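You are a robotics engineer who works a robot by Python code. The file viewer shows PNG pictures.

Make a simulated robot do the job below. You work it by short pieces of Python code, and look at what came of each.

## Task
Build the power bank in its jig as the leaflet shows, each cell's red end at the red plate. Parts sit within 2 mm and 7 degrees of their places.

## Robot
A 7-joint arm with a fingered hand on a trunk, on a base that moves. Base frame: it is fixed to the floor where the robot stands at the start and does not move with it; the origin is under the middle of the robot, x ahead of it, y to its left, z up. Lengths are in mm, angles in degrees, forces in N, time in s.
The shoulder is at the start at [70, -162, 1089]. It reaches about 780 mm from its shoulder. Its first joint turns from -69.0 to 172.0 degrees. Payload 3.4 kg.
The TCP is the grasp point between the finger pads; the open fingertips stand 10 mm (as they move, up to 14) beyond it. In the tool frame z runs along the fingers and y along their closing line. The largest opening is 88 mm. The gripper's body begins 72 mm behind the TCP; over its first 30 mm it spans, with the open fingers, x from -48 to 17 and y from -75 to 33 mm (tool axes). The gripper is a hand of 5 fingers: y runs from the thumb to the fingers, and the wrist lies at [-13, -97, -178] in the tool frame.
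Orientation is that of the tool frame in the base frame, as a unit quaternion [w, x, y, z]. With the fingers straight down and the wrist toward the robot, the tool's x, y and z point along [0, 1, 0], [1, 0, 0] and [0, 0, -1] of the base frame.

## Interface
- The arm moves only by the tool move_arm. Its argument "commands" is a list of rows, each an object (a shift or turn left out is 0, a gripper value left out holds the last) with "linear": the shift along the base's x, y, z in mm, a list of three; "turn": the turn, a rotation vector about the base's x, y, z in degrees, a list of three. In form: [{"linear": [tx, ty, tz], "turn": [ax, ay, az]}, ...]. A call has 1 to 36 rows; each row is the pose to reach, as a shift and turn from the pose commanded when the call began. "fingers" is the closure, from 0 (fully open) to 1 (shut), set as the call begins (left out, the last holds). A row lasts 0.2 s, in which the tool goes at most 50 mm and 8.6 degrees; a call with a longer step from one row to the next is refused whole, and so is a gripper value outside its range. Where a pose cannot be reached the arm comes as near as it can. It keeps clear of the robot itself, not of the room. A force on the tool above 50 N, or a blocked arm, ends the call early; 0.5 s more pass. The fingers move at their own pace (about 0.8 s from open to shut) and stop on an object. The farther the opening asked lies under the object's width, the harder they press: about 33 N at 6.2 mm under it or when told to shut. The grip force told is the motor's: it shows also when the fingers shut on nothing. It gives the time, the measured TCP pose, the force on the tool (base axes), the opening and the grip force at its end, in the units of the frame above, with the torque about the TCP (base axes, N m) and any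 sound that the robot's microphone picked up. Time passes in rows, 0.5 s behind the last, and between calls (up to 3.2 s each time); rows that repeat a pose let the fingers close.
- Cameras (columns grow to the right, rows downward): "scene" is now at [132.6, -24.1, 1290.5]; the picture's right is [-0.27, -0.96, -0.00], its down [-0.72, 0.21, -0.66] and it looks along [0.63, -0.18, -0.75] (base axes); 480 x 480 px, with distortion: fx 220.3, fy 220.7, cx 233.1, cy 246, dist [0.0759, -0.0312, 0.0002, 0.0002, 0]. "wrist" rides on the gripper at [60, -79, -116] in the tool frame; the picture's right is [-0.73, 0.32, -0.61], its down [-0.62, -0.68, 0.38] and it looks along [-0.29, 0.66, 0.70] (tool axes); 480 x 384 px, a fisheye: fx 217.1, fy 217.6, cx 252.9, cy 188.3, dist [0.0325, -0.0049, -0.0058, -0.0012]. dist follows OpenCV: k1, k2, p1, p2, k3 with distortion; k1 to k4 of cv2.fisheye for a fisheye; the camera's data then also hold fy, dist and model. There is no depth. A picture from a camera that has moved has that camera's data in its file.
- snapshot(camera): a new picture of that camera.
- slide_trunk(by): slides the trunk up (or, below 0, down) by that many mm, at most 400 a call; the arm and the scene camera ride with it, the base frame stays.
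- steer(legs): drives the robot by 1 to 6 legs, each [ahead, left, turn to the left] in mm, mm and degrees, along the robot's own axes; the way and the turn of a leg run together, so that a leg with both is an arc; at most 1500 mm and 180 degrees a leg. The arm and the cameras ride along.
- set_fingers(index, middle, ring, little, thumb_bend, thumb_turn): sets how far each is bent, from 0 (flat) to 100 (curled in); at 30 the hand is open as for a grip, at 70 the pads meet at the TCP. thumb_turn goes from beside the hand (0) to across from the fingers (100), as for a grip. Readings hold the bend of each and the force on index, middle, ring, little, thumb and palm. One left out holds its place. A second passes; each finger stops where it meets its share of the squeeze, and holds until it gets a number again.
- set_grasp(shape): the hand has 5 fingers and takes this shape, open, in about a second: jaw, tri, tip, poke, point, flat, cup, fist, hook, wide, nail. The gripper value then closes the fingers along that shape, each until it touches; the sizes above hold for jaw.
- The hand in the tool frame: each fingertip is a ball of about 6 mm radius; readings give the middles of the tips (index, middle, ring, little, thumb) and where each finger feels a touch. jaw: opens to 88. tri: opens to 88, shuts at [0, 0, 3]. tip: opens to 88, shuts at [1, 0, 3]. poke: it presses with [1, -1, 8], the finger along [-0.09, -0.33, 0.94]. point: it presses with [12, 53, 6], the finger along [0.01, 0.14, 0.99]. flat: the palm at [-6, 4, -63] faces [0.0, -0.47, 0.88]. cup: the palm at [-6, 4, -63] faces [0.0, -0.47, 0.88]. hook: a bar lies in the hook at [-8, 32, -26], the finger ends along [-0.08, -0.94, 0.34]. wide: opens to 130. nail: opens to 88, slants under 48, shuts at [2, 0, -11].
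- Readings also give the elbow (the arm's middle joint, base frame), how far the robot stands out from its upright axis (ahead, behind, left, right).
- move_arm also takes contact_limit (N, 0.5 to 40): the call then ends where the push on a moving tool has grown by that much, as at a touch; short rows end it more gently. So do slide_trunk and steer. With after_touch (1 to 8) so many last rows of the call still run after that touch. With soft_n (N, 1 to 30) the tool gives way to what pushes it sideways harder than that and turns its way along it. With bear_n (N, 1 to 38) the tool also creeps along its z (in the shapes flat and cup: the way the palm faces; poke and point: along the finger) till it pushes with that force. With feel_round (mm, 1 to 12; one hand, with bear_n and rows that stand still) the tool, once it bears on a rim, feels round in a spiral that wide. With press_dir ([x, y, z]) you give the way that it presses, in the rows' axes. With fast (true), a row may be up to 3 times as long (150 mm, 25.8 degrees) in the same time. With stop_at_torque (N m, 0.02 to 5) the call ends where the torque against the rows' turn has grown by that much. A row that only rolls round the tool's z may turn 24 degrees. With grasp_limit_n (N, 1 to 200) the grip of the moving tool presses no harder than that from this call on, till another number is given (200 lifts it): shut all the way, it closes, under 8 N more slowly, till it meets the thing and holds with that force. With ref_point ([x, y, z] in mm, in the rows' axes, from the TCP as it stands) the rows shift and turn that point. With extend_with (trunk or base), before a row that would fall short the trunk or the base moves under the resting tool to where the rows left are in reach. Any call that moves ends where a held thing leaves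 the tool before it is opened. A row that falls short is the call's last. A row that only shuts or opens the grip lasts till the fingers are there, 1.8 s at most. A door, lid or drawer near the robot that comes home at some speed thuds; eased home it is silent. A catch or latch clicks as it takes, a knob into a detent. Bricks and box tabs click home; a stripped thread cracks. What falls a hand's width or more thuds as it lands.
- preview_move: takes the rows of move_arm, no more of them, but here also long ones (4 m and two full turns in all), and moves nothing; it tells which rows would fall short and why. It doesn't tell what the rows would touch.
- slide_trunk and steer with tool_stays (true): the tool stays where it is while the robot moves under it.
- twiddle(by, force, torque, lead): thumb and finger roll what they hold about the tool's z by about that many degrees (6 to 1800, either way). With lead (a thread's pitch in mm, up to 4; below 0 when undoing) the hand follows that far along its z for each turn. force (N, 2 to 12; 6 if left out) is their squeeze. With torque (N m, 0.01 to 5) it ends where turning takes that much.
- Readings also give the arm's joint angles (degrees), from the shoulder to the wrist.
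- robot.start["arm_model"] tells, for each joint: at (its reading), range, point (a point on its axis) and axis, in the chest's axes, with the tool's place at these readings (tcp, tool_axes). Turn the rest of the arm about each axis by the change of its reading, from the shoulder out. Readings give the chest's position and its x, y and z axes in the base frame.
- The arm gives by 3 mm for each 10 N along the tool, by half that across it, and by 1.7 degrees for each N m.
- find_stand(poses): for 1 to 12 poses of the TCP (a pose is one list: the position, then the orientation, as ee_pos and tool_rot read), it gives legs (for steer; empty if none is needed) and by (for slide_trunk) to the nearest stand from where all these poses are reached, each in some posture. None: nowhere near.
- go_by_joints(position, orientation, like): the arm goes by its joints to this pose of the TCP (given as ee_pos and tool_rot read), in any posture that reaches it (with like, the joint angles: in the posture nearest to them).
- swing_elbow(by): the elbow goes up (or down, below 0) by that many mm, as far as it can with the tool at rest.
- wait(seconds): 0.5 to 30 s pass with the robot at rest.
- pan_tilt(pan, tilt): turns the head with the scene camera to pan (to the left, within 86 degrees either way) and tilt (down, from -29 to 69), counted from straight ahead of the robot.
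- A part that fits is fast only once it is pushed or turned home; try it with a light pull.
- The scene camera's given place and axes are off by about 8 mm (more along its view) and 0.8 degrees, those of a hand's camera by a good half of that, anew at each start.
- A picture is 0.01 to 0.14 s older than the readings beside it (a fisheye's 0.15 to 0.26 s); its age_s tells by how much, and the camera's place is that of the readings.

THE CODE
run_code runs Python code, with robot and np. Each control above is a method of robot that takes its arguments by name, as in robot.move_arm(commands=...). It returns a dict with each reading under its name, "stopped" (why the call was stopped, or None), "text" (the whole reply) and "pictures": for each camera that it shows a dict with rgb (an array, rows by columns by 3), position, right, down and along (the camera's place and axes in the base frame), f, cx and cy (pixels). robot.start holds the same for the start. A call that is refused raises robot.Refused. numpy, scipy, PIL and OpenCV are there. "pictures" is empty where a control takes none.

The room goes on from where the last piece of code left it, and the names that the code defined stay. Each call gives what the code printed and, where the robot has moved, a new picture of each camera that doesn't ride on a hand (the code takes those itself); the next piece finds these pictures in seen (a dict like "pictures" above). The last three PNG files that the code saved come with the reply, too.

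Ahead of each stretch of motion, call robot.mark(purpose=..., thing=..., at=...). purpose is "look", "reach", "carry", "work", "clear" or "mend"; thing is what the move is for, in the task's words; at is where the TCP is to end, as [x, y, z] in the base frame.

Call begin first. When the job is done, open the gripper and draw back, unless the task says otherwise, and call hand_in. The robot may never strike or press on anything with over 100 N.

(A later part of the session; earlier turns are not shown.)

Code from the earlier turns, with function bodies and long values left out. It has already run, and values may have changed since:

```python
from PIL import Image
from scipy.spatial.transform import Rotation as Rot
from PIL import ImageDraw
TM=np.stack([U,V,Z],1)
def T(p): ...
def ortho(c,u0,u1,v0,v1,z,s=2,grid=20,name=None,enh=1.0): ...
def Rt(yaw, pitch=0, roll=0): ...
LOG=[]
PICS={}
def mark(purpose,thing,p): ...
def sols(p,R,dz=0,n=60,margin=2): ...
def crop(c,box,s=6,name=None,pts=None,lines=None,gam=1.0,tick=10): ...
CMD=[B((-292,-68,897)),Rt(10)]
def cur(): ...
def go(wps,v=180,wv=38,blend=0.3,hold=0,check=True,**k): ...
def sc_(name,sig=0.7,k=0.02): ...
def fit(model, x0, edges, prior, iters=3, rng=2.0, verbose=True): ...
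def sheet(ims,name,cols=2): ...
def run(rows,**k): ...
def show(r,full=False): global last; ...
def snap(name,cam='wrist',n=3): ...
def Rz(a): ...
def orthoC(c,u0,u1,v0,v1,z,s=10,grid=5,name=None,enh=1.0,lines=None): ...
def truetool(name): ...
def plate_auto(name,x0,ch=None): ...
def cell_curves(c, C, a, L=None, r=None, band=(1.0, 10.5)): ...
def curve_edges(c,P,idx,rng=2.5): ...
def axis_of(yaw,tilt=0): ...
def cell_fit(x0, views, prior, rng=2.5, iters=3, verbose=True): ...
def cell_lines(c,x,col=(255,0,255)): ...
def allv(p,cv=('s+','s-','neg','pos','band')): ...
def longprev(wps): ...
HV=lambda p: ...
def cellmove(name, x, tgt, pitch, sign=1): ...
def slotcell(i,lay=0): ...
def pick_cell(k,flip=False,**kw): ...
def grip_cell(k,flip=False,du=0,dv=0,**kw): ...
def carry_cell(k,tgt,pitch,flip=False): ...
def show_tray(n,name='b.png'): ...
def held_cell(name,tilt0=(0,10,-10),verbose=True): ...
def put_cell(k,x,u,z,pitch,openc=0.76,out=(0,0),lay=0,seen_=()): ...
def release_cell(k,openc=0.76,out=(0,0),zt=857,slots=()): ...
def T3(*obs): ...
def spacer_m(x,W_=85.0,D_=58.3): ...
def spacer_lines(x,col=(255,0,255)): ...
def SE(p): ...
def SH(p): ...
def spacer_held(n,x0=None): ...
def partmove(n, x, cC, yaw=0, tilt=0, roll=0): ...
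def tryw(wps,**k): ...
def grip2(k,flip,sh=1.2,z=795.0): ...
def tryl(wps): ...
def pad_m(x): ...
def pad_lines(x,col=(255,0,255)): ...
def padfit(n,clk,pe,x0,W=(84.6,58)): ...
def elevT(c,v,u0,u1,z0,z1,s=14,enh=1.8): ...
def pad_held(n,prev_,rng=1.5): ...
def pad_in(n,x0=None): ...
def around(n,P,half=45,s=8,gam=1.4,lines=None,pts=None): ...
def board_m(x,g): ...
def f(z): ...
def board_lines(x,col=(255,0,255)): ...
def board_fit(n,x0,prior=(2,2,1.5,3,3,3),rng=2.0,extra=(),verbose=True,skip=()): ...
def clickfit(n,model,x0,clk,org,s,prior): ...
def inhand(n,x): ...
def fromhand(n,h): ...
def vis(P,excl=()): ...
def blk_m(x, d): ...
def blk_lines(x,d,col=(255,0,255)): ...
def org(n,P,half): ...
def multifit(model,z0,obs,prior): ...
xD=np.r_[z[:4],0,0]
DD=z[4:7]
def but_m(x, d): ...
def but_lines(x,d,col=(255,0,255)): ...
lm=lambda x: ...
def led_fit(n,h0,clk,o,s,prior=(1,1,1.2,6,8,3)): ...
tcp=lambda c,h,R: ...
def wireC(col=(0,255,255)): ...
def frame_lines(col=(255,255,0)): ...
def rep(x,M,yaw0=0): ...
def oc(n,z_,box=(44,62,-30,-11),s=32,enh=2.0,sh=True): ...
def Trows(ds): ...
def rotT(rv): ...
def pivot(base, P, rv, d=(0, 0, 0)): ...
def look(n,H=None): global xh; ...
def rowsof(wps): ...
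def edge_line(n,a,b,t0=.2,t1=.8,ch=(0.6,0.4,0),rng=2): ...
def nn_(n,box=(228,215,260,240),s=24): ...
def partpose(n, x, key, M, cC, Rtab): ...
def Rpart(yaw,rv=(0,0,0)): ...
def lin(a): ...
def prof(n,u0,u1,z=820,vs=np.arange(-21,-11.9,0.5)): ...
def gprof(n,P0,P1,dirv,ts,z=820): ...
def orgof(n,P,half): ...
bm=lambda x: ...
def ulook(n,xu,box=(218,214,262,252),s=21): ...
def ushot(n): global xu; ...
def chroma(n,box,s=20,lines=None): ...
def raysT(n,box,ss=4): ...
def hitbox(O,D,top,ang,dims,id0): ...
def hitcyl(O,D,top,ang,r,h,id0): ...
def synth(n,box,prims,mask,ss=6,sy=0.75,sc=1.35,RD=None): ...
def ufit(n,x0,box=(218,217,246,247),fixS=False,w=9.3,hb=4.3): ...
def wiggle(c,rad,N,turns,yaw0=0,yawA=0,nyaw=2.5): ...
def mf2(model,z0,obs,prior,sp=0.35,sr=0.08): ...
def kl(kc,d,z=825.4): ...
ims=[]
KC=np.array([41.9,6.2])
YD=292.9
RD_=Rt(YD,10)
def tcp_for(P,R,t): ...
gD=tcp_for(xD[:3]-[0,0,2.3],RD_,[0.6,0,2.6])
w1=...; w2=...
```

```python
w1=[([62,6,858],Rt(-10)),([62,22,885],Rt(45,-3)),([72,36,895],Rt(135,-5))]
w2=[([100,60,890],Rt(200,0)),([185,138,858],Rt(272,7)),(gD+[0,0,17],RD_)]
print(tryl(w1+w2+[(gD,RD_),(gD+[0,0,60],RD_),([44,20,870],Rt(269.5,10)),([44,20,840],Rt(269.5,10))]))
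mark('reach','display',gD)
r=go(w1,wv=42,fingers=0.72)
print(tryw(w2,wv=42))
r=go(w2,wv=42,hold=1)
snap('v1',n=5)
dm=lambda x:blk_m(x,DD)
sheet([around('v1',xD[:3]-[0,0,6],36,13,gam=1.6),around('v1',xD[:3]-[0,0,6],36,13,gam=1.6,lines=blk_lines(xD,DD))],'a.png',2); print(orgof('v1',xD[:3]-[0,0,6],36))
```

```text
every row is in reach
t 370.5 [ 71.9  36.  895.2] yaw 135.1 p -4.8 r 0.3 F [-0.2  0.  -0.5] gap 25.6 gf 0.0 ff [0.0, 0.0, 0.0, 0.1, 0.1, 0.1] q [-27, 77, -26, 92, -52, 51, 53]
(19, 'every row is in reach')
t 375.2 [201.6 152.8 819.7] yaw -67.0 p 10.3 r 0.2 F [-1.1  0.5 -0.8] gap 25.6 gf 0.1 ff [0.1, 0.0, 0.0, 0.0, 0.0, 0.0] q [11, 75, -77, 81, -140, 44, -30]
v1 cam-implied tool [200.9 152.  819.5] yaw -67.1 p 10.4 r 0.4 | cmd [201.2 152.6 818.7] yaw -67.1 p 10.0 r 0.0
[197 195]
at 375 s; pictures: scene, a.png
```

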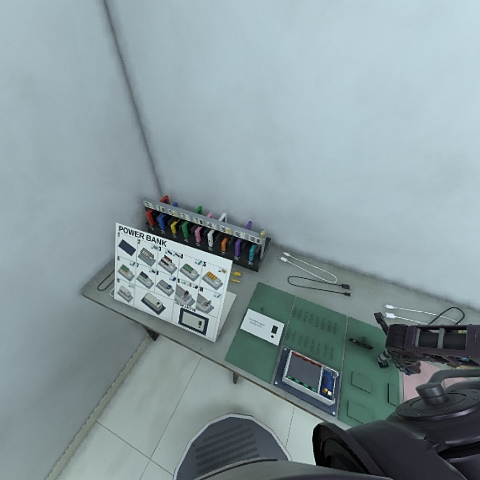

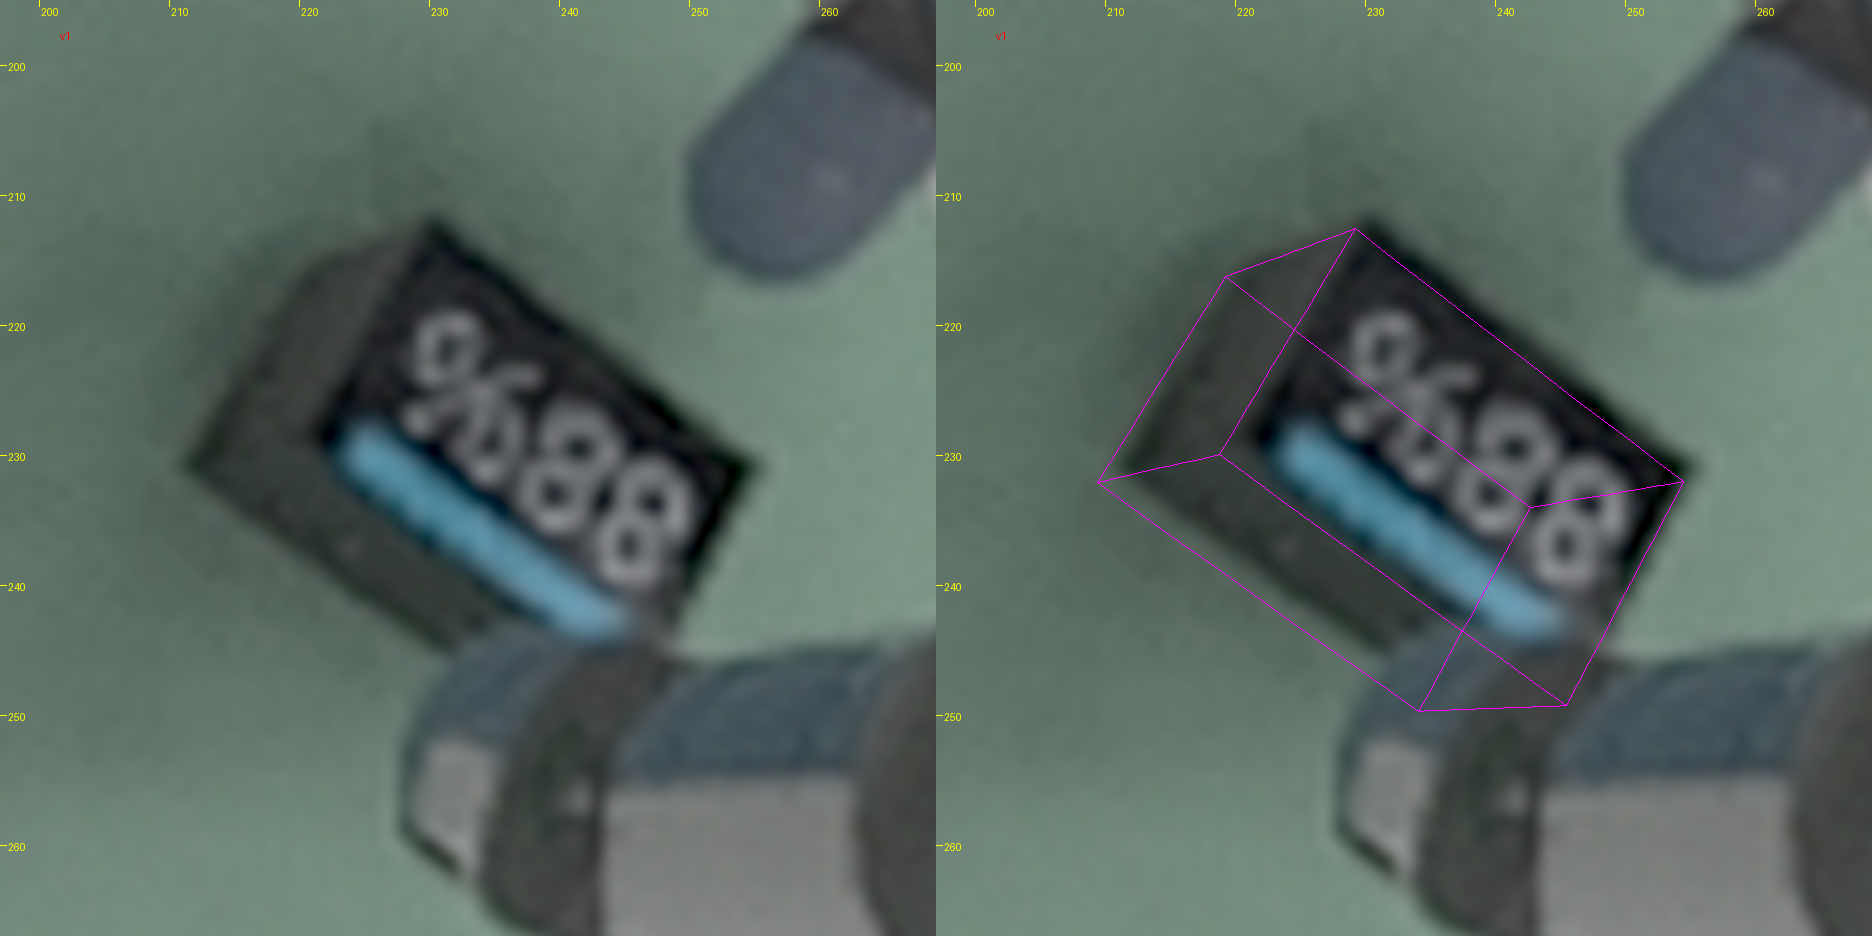

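```python
DE=lambda n,ks:[(n,a,b,o) for a,b,o in ks]
x1=clickfit('v1',dm,np.r_[xD[:2],802.2,xD[3:]],{'FR':(432,215),'NR':(762,465),'bFL':(185,467),'bFR':(312,262)},(197,195),13,(3,3,.01,3,.01,.01))
ed=DE('v1',[('FR','NR',{}),('NR','NL',{'t1':0.7,'n':8}),('bFL','bFR',{'n':8}),('bFL','bNL',{'t1':0.7}),('FR','bFR',{'n':5,'t0':.2,'t1':.8})])
z=fit(lambda z:blk_m(np.r_[z[:4],0,0],z[4:]),np.r_[x1[:4],DD],ed,(2,2,.01,3,.3,.3,.5),rng=1.5)
x1=np.r_[z[:4],0,0]
pw,Rw=truetool('v1'); g2=tcp_for(x1[:3]-[0,0,2.4],Rt(270+x1[3],10),[0.6,0,2.6]); g2c=T(CMD[0])+(g2-T(pw)); print(g2,g2c)
RD_=Rt(270+x1[3],10)
r=go([(g2c+[0,0,6],RD_),(g2c,RD_)],v=50,hold=1,fingers=0.755)
snap('v2',n=5); print(last['fingertips'])
sheet([crop(sc_('v2'),(210,190,280,260),13,gam=1.6),crop(sc_('v2'),(210,190,280,260),13,gam=1.6,lines=blk_lines(x1,DD))],'a.png',2)
```

```text
clickfit [201.7  153.19 802.2   23.14  -0.    -0.  ] max res px 0.5
fit [201.46 153.25 802.2   22.98  15.65  25.5   18.56]
   [('v1', 'FR', 'NR', 12, 0.0), ('v1', 'NR', 'NL', 8, -0.05), ('v1', 'bFL', 'bFR', 8, 0.04), ('v1', 'bFL', 'bNL', 12, -0.02), ('v1', 'FR', 'bFR', 5, 0.01)]
[202.11474006 152.87615439 802.36042845] [201.99242183 152.97834457 801.46917817]
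t 376.7 [201.2 153.2 808.7] yaw -67.1 p 9.9 r 0.7 F [-2.1 -2.6 21.2] gap 20.2 gf 0.1 ff [21.6, 0.0, 0.0, 0.0, 0.1, 0.2] q [11, 72, -77, 77, -140, 43, -31]
    touch: [[3.8, 6.3, 5.7], -, -, -, -]
v2 cam-implied tool [202.7 151.8 808.7] yaw -67.2 p 9.9 r 0.7 | cmd [202.  153.  801.5] yaw -67.0 p 10.0 r 0.0
[[1.6, 6.3, -0.3], [-6.7, -2.9, -39.6], [-21.1, -6.5, -47.2], [-29.8, -7.4, -52.2], [-0.1, -17.2, 1.9]]
at 377 s; pictures: scene, a.png
```

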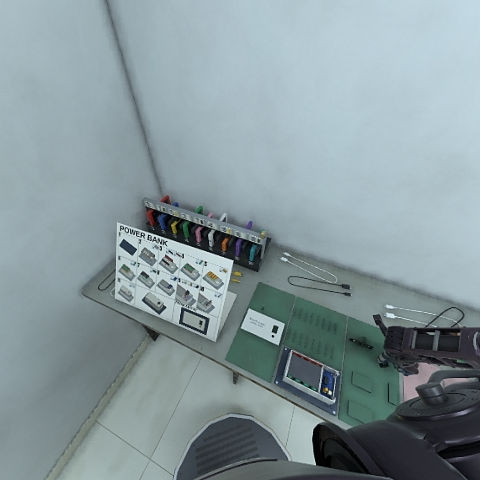

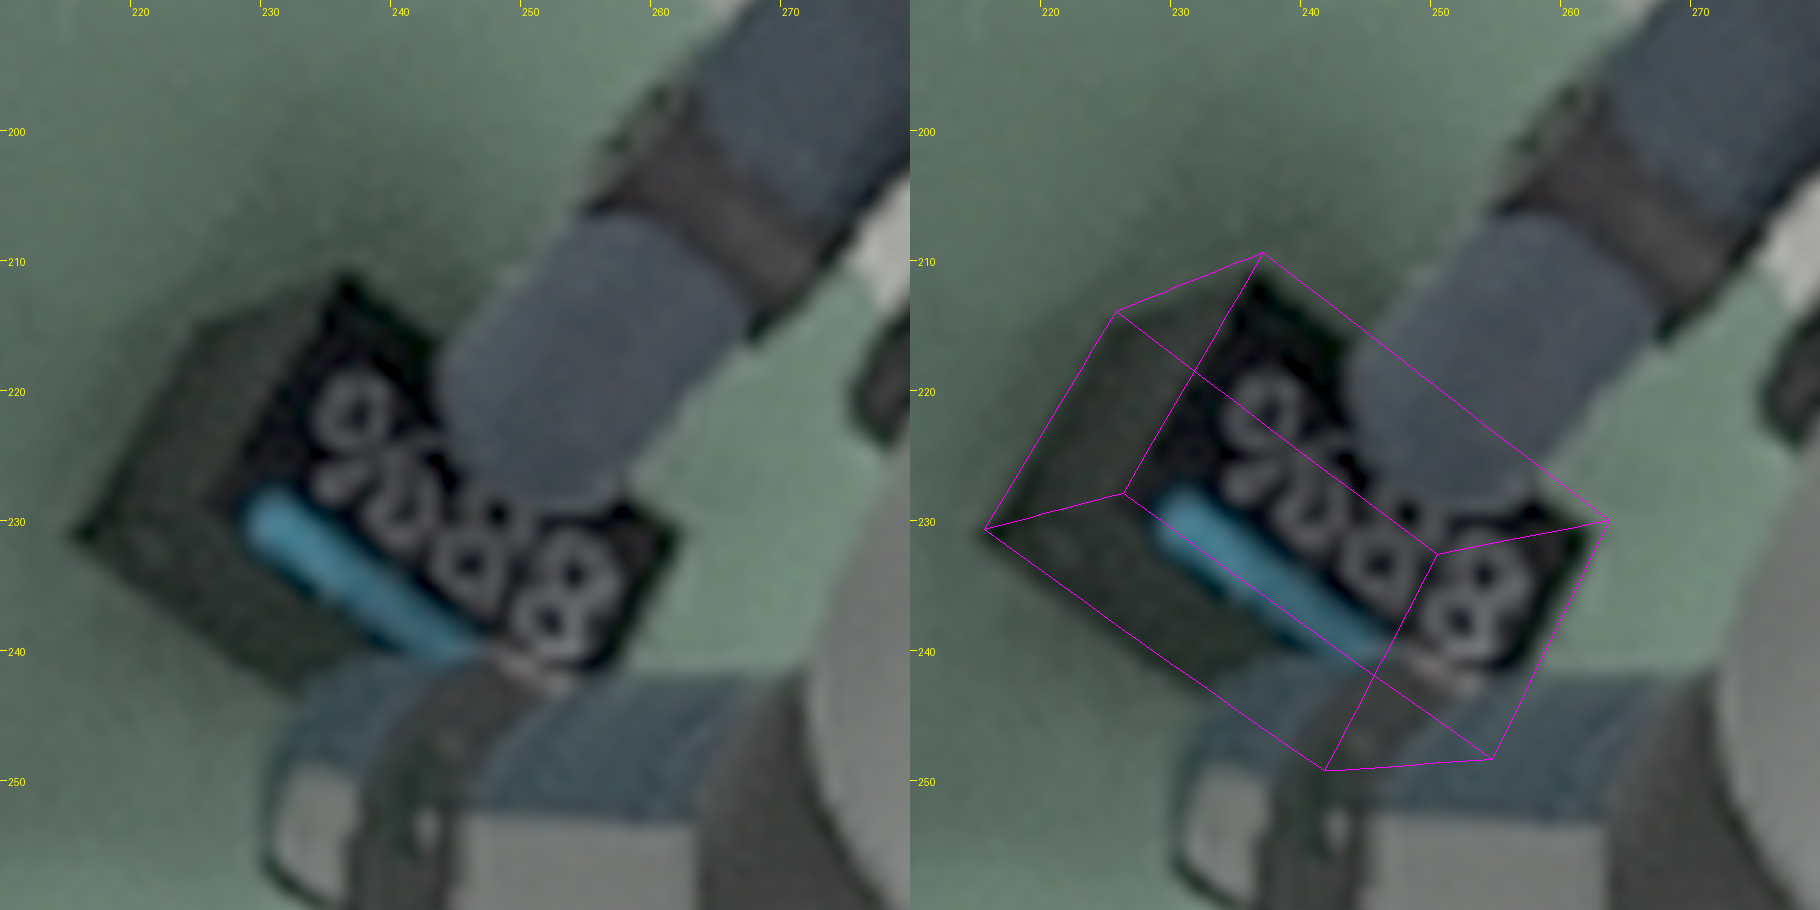

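```python
mark('mend','display',g2c)
r=go([(g2c+[0,0,14],RD_)],v=60,hold=2,fingers=0.66); print(last['fingertips'])
snap('v3',n=4)
sheet([crop(sc_('v3'),(200,190,270,260),13,gam=1.6),crop(sc_('v3'),(200,190,270,260),13,gam=1.6,lines=blk_lines(x1,DD))],'a.png',2)
```

```text
t 377.9 [201.  153.4 815. ] yaw -67.3 p 10.2 r 0.4 F [ 0.1  0.  -0.3] gap 29.3 gf 0.0 ff [0.0, 0.0, 0.0, 0.0, 0.1, 0.1] q [11, 74, -77, 80, -140, 44, -30]
    mean force: [0.04, -0.38, 0.34]
[[-0.3, 22.3, 4.5], [-6.7, -2.9, -39.6], [-21.1, -6.5, -47.2], [-29.8, -7.4, -52.2], [-0.1, -21.4, 3.2]]
v3 cam-implied tool [202.2 151.5 815.7] yaw -67.2 p 10.3 r 0.4 | cmd [202.  153.  815.5] yaw -67.0 p 10.0 r 0.0
at 378 s; pictures: scene, a.png
```

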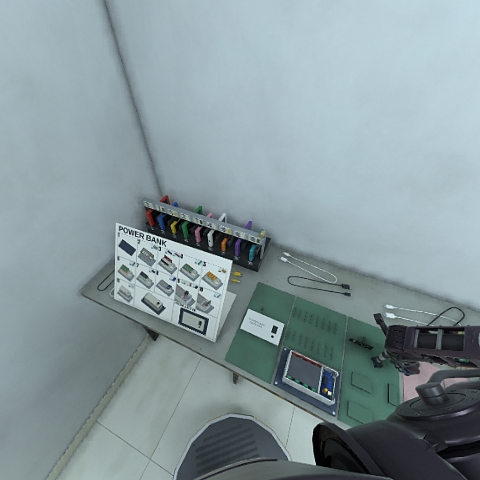

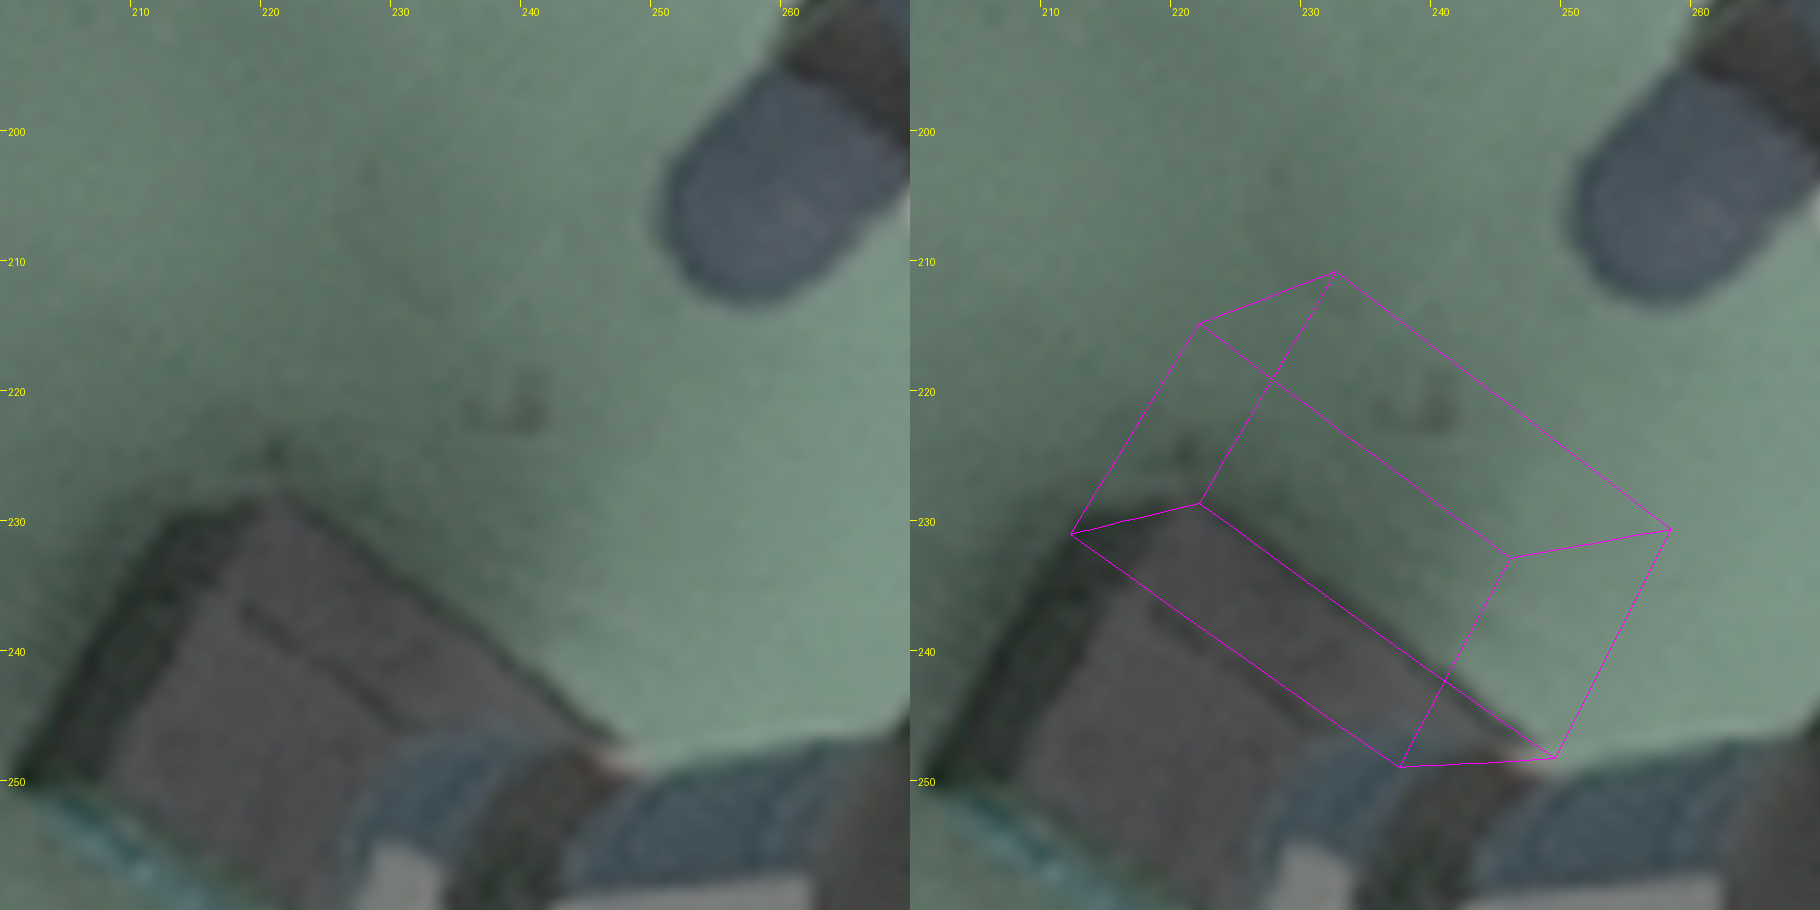

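```python
crop(sc_('v3'),(170,200,270,300),9,gam=1.7).save('a.png')
Pq=[186,146,797]
for y in (203,23):
    for p in (0,8):
        for ro in (-40,-20,0,20,40):
            s=sols(Pq,Rt(y,p,ro),0,n=80)
            print(y,p,ro,'top dir',(TM.T@Rt(y,p,ro)@[0,0,-1]).round(2),s if isinstance(s,str) else [q for q in s if -125<q[2]<0 and q[4]<-40][:4])
```

```text
203 0 -40 top dir [0.59 0.25 0.77] none 61
203 0 -20 top dir [0.31 0.13 0.94] none 26
203 0 0 top dir [0. 0. 1.] none 1
203 0 20 top dir [-0.31 -0.13  0.94] [[42, 49, -120, 39, -69, 64, 13], [29, 51, -82, 39, -97, 75, 15]]
203 0 40 top dir [-0.59 -0.25  0.77] [[39, 39, -122, 31, -80, 71, 33], [34, 41, -99, 31, -99, 76, 33]]
203 8 -40 top dir [0.63 0.15 0.76] none 48
203 8 -20 top dir [0.37 0.01 0.93] none 12
203 8 0 top dir [ 0.05 -0.13  0.99] [[43, 58, -122, 44, -48, 54, -13], [33, 60, -99, 44, -65, 59, -9], [23, 60, -77, 44, -79, 64, -7], [13, 57, -54, 44, -94, 71, -7]]
203 8 20 top dir [-0.26 -0.25  0.93] [[40, 57, -111, 54, -83, 57, 26], [29, 58, -88, 54, -96, 64, 26], [13, 55, -55, 54, -114, 74, 23]]
203 8 40 top dir [-0.55 -0.35  0.76] [[39, 48, -111, 48, -96, 67, 48], [28, 49, -86, 48, -113, 75, 46]]
23 0 -40 top dir [-0.59 -0.25  0.77] []
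23 0 -20 top dir [-0.31 -0.13  0.94] []
23 0 0 top dir [0. 0. 1.] [[-36, 58, -16, 68, -117, -6, -170], [-37, 55, -9, 68, -162, -3, -130], [-38, 50, -1, 69, -60, 5, 121]]
23 0 20 top dir [0.31 0.13 0.94] [[15, 62, -118, 42, -101, -52, -122], [3, 63, -92, 42, -118, -46, -119], [-11, 62, -61, 42, -142, -40, -111]]
23 0 40 top dir [0.59 0.25 0.77] none 28
23 8 -40 top dir [-0.63 -0.15  0.76] []
23 8 -20 top dir [-0.37 -0.01  0.93] []
23 8 0 top dir [-0.05  0.13  0.99] [[-24, 68, -38, 69, -82, -5, 170], [-29, 64, -27, 69, -42, -1, 125], [-30, 64, -26, 69, -162, 0, -116], [-31, 63, -24, 69, -110, 1, -170]]
23 8 20 top dir [0.26 0.25 0.93] [[18, 64, -116, 44, -115, -44, -111], [6, 65, -89, 44, -133, -39, -106], [-9, 64, -59, 44, -159, -35, -95], [-23, 51, -4, 44, -45, 38, 114]]
23 8 40 top dir [0.55 0.35 0.76] none 26
at 378 s; pictures: a.png
```

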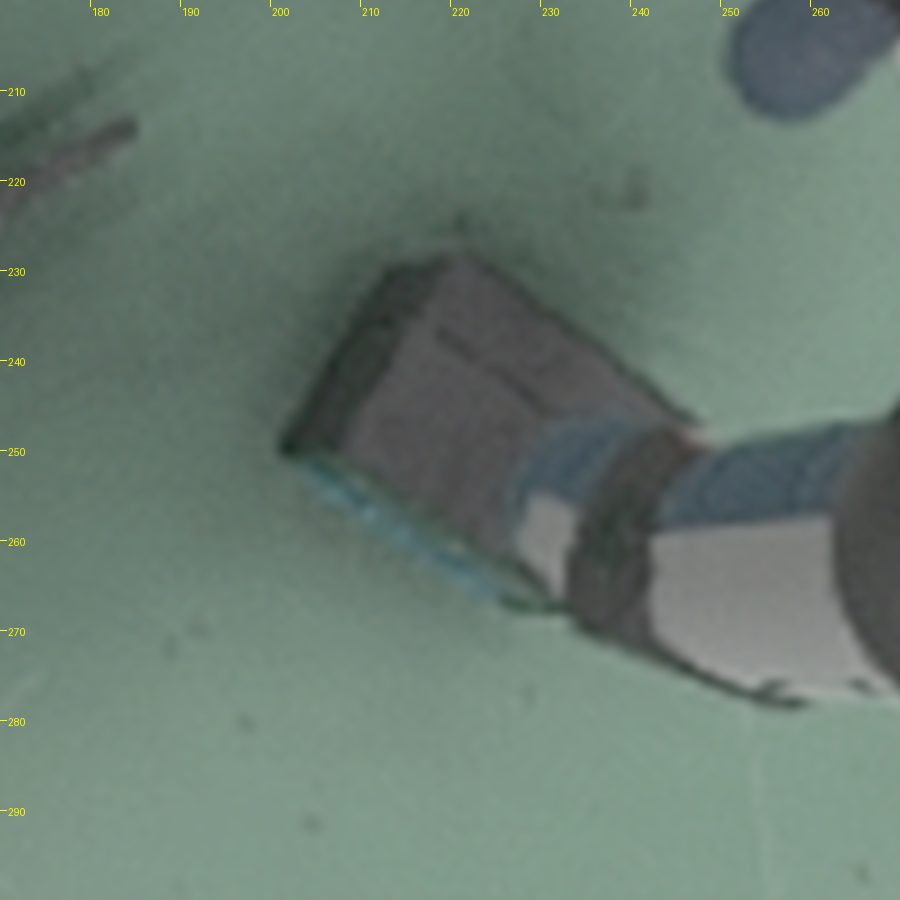

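```python
ZM=783.65
def lying(z):
    R=Rot.from_euler('z',z[2],degrees=True).as_matrix(); t=np.array([z[0],z[1],ZM])+R@[-DD[2],0,DD[0]/2]; return np.r_[t,z[2],-90,0]
piv0=(dm(x1)['bFL']+dm(x1)['bNL'])/2; print(piv0)
zz=clickfit('v3',lambda z:dm(lying(z)),np.r_[piv0[:2],x1[3]],{'bFR':(462,248),'bFL':(383,270),'FL':(277,452),'bNR':(708,432)},(170,200),9,(3,3,6))
ed=DE('v3',[('bFR','bNR',{'t1':0.85}),('bFL','FL',{'n':8}),('bFL','bFR',{'n':5,'t0':.2,'t1':.8})])
zz=fit(lambda z:dm(lying(z)),zz,ed,(2,2,3),rng=1.5)
crop(sc_('v3'),(170,200,270,300),9,gam=1.7,lines=blk_lines(lying(zz),DD)).save('a.png')
pw,Rw=truetool('v3'); off=T(CMD[0])-T(pw); print('cmd-true',off)
eu=np.array([np.cos(np.radians(zz[2])),np.sin(np.radians(zz[2])),0]); PV=np.array([zz[0],zz[1],ZM])
print('thumb now',(T(pw+Rw@np.array(last['fingertips'][4]))-PV)@np.array([eu,np.cross([0,0,1],eu),[0,0,1]]).T)
for t in LOG[-60:]:
    d={l.split(':')[0]:l.split(':',1)[1] for l in t.split('\n') if ':' in l}
    if float(d['finger_gap'])>20: print(d['finger_gap'],eval(d['fingertips'])[0],eval(d['fingertips'])[4])
```

```text
[194.26359764 150.19845253 783.68130473]
clickfit [195.17 150.49  22.41] max res px 0.57
fit [195.85 150.95  22.01]
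   [('v3', 'bFR', 'bNR', 12, 0.1), ('v3', 'bFL', 'FL', 8, -0.2), ('v3', 'bFL', 'bFR', 5, -0.6)]
cmd-true [0.39815537 0.39388384 0.16551068]
thumb now [-15.68887375  -1.03189083  32.31979746]
 33.4 [6.4, 22.1, 3.1] [0.3, -22.2, 1.7]
 33.6 [6.8, 23.0, 3.1] [-0.3, -22.5, 2.8]
 33.9 [6.9, 22.1, 2.9] [-0.3, -22.5, 2.8]
 35.1 [6.9, 22.1, 2.9] [-0.5, -23.2, 2.5]
 34.6 [6.9, 22.1, 2.9] [-0.5, -23.2, 2.5]
 33.4 [7.1, 23.2, 2.1] [0.1, -23.9, 3.3]
 32.6 [7.1, 23.2, 2.1] [0.1, -23.9, 3.3]
 78.7 [1.5, 45.3, 2.9] [-0.2, -48.9, 1.7]
 22.7 [1.8, 16.9, 3.3] [0.0, -18.3, 3.1]
 22.7 [1.8, 16.9, 3.3] [0.0, -18.3, 3.1]
 23.3 [-0.3, 16.8, 3.7] [0.0, -18.3, 3.1]
 20.1 [0.1, 16.7, 3.9] [-0.4, -17.2, 2.9]
 25.6 [0.3, 18.0, 2.5] [-0.3, -18.8, 3.1]
 25.6 [0.3, 18.0, 2.5] [-0.3, -18.8, 3.1]
 20.2 [1.6, 6.3, -0.3] [-0.1, -17.2, 1.9]
 29.3 [-0.3, 22.3, 4.5] [-0.1, -21.4, 3.2]
at 378 s; pictures: a.png
```

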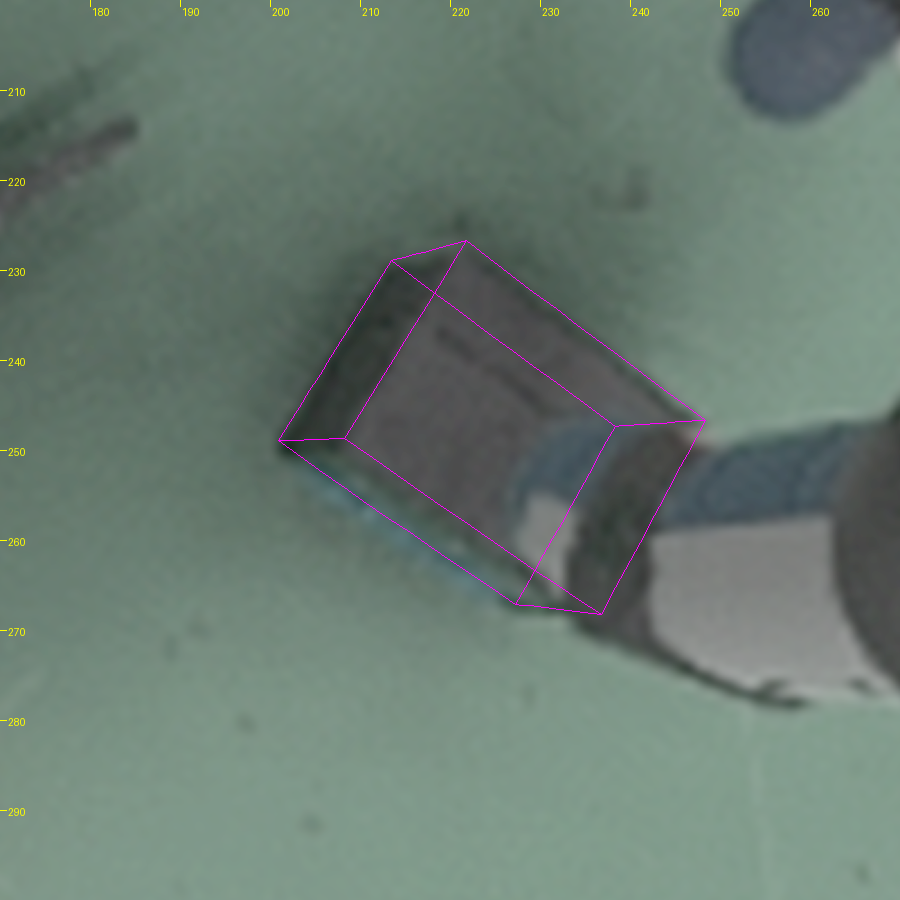

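```python
PV=np.array([195.0,150.4,ZM]); yw=22.5; eu=np.array([np.cos(np.radians(yw)),np.sin(np.radians(yw)),0]); Rf=Rt(270+yw,3)
TH=np.array([0,-21.4,2.6])
def thumb_at(x,z_,R=Rf): return tcp_for(PV+eu*x+[0,0,z_],R,TH)+off
def arc(th,L=24.7,h0=12.5,r_=5.5):
    t=np.radians(th); a,b=-L,h0-r_*t; return a*np.cos(t)+b*np.sin(t),-a*np.sin(t)+b*np.cos(t)
mark('mend','display',thumb_at(*arc(66)))
r=go([(thumb_at(-29.5,29),Rf),(thumb_at(-30.5,20),Rf),(thumb_at(-29,12.5),Rf)],v=45)
snap('v4',n=3)
sheet([crop(sc_('v4'),(200,190,280,270),11,gam=1.7),crop(sc_('v4'),(200,190,280,270),11,gam=1.7,lines=blk_lines(lying([195.0,150.4,22.4]),DD))],'a.png',2)
```

```text
t 379.5 [188.2 148.7 798. ] yaw -67.5 p 3.3 r 0.4 F [ 0.9 -0.3  1.1] gap 29.5 gf 0.2 ff [0.0, 0.1, 0.1, 0.0, 0.1, 0.1] q [12, 68, -77, 78, -147, 54, -24]
v4 cam-implied tool [188.1 147.3 797.1] yaw -67.4 p 3.3 r 0.4 | cmd [188.5 147.9 797.8] yaw -67.5 p 3.0 r 0.0
at 379 s; pictures: scene, a.png
```

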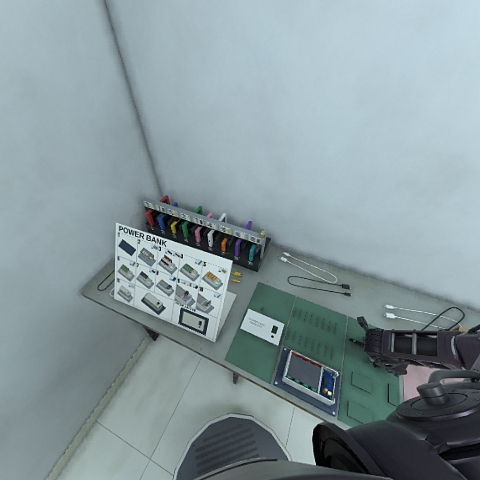

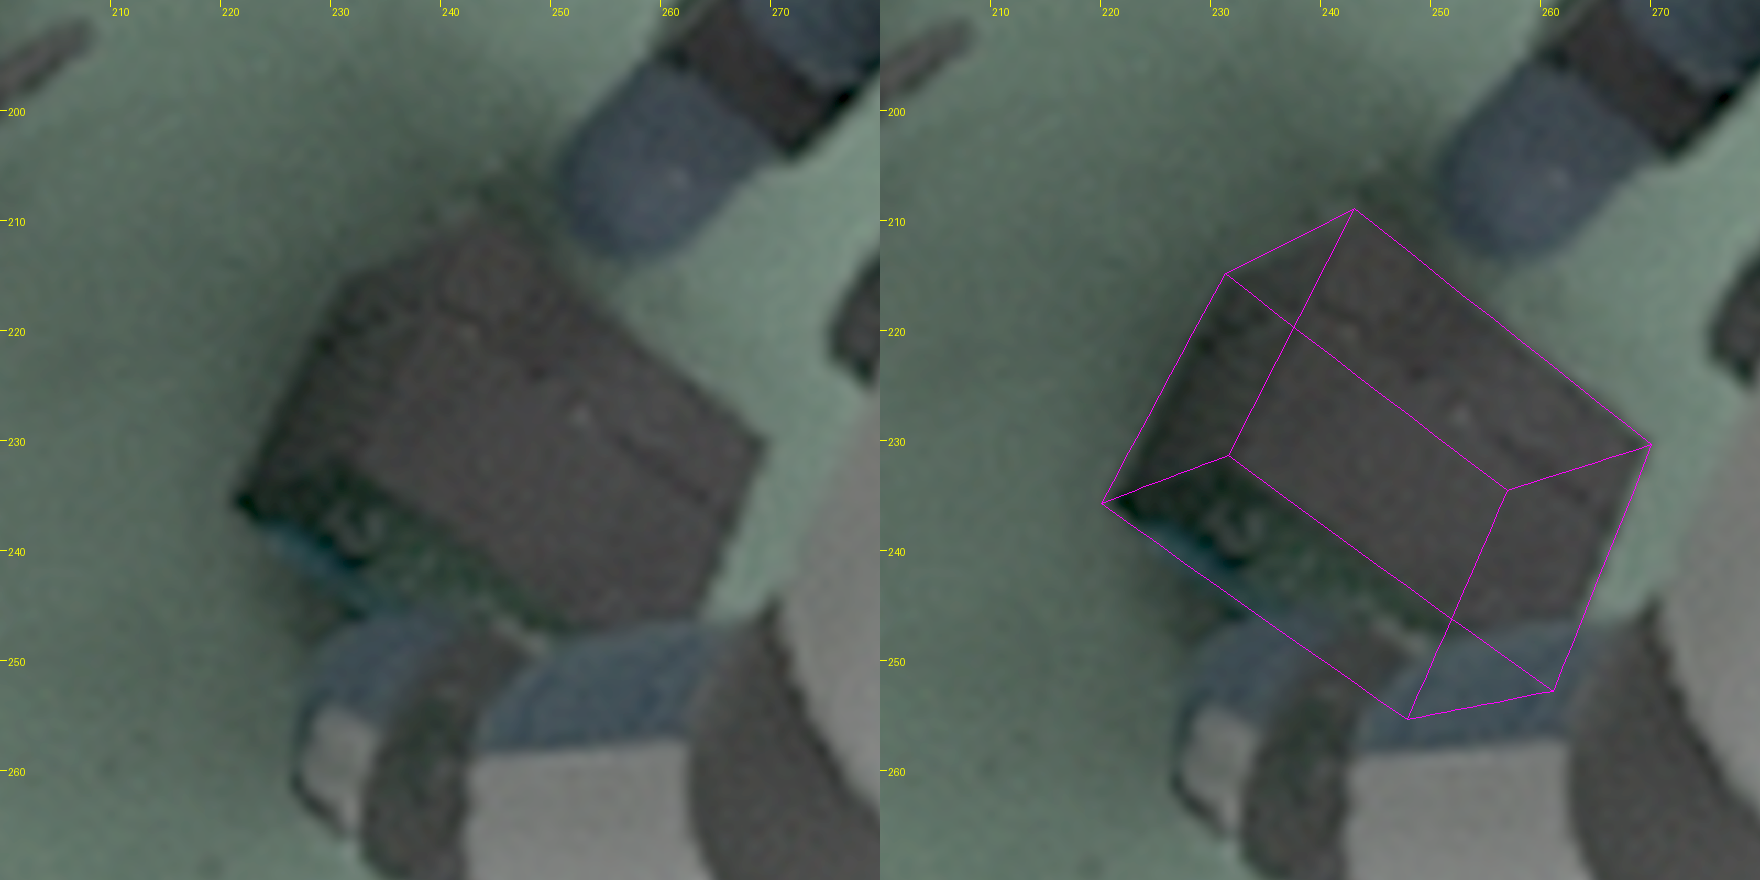

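```python
Pc=T(cur()[0])
pts=[(-26.5,12.0),(-24.4,12.2)]+[arc(t,L=24.2,h0=12.2) for t in range(6,67,6)]
r=run(Trows([thumb_at(*p)-Pc for p in pts]),contact_limit=5)
snap('v5',n=4)
sheet([crop(sc_('v5'),(195,185,285,275),10,gam=1.7),crop(sc_('v5'),(195,185,285,275),10,gam=1.7,lines=blk_lines(x1,DD))],'a.png',2)
```

```text
t 382.6 [210.4 156.2 808.6] yaw -67.6 p 3.3 r 0.4 F [-0.9  0.4  0.2] gap 29.5 gf 0.0 ff [0.0, 0.0, 0.0, 0.0, 0.0, 0.0] q [11, 71, -77, 78, -146, 51, -26]
v5 cam-implied tool [210.5 155.4 809.1] yaw -67.6 p 3.2 r 0.6 | cmd [211.1 157.3 809.8] yaw -67.5 p 3.0 r 0.0
at 383 s; pictures: scene, a.png
```

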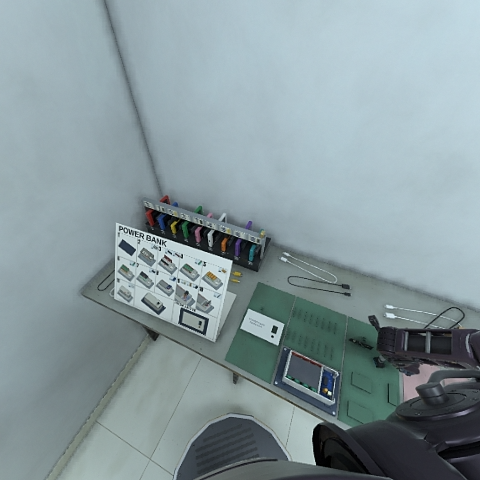

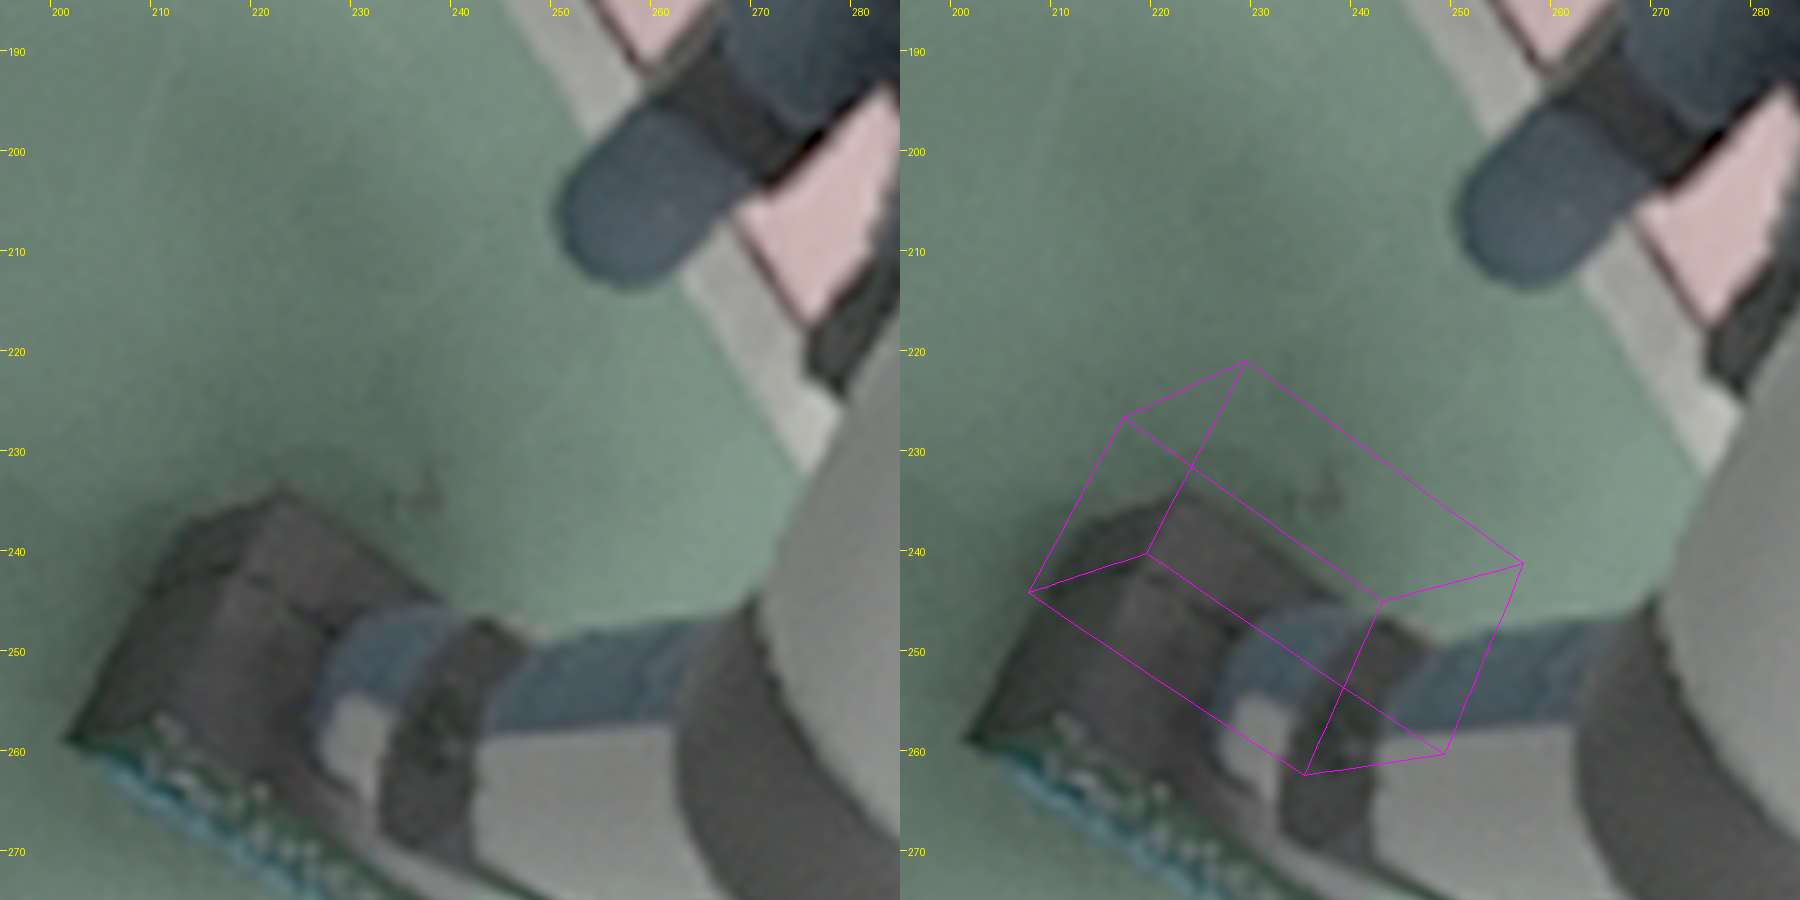

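```python
zz=clickfit('v5',lambda z:dm(lying(z)),np.r_[PV[:2]+6*eu[:2],22],{'bFR':(282,490),'bFL':(180,528),'FL':(60,742),'FR':(168,735)},(195,185),10,(3,3,6))
im1=ortho(sc_('v3'),40,440,-80,340,784,s=2.2); im2=ortho(sc_('pd9'),40,440,-80,340,784,s=2.2)
sheet([im1,im2],'a.png',2)
sheet([Image.fromarray(PICS[n]['rgb']).resize((960,768),Image.LANCZOS) for n in ('v5','u4')],'b.png',2)
Image.fromarray(seen['scene']['rgb'][260:460,280:480]).resize((1000,1000),Image.LANCZOS).save('c.png')
```

```text
clickfit [200.75 151.71  23.67] max res px 0.66
at 383 s; pictures: a.png, b.png, c.png
```

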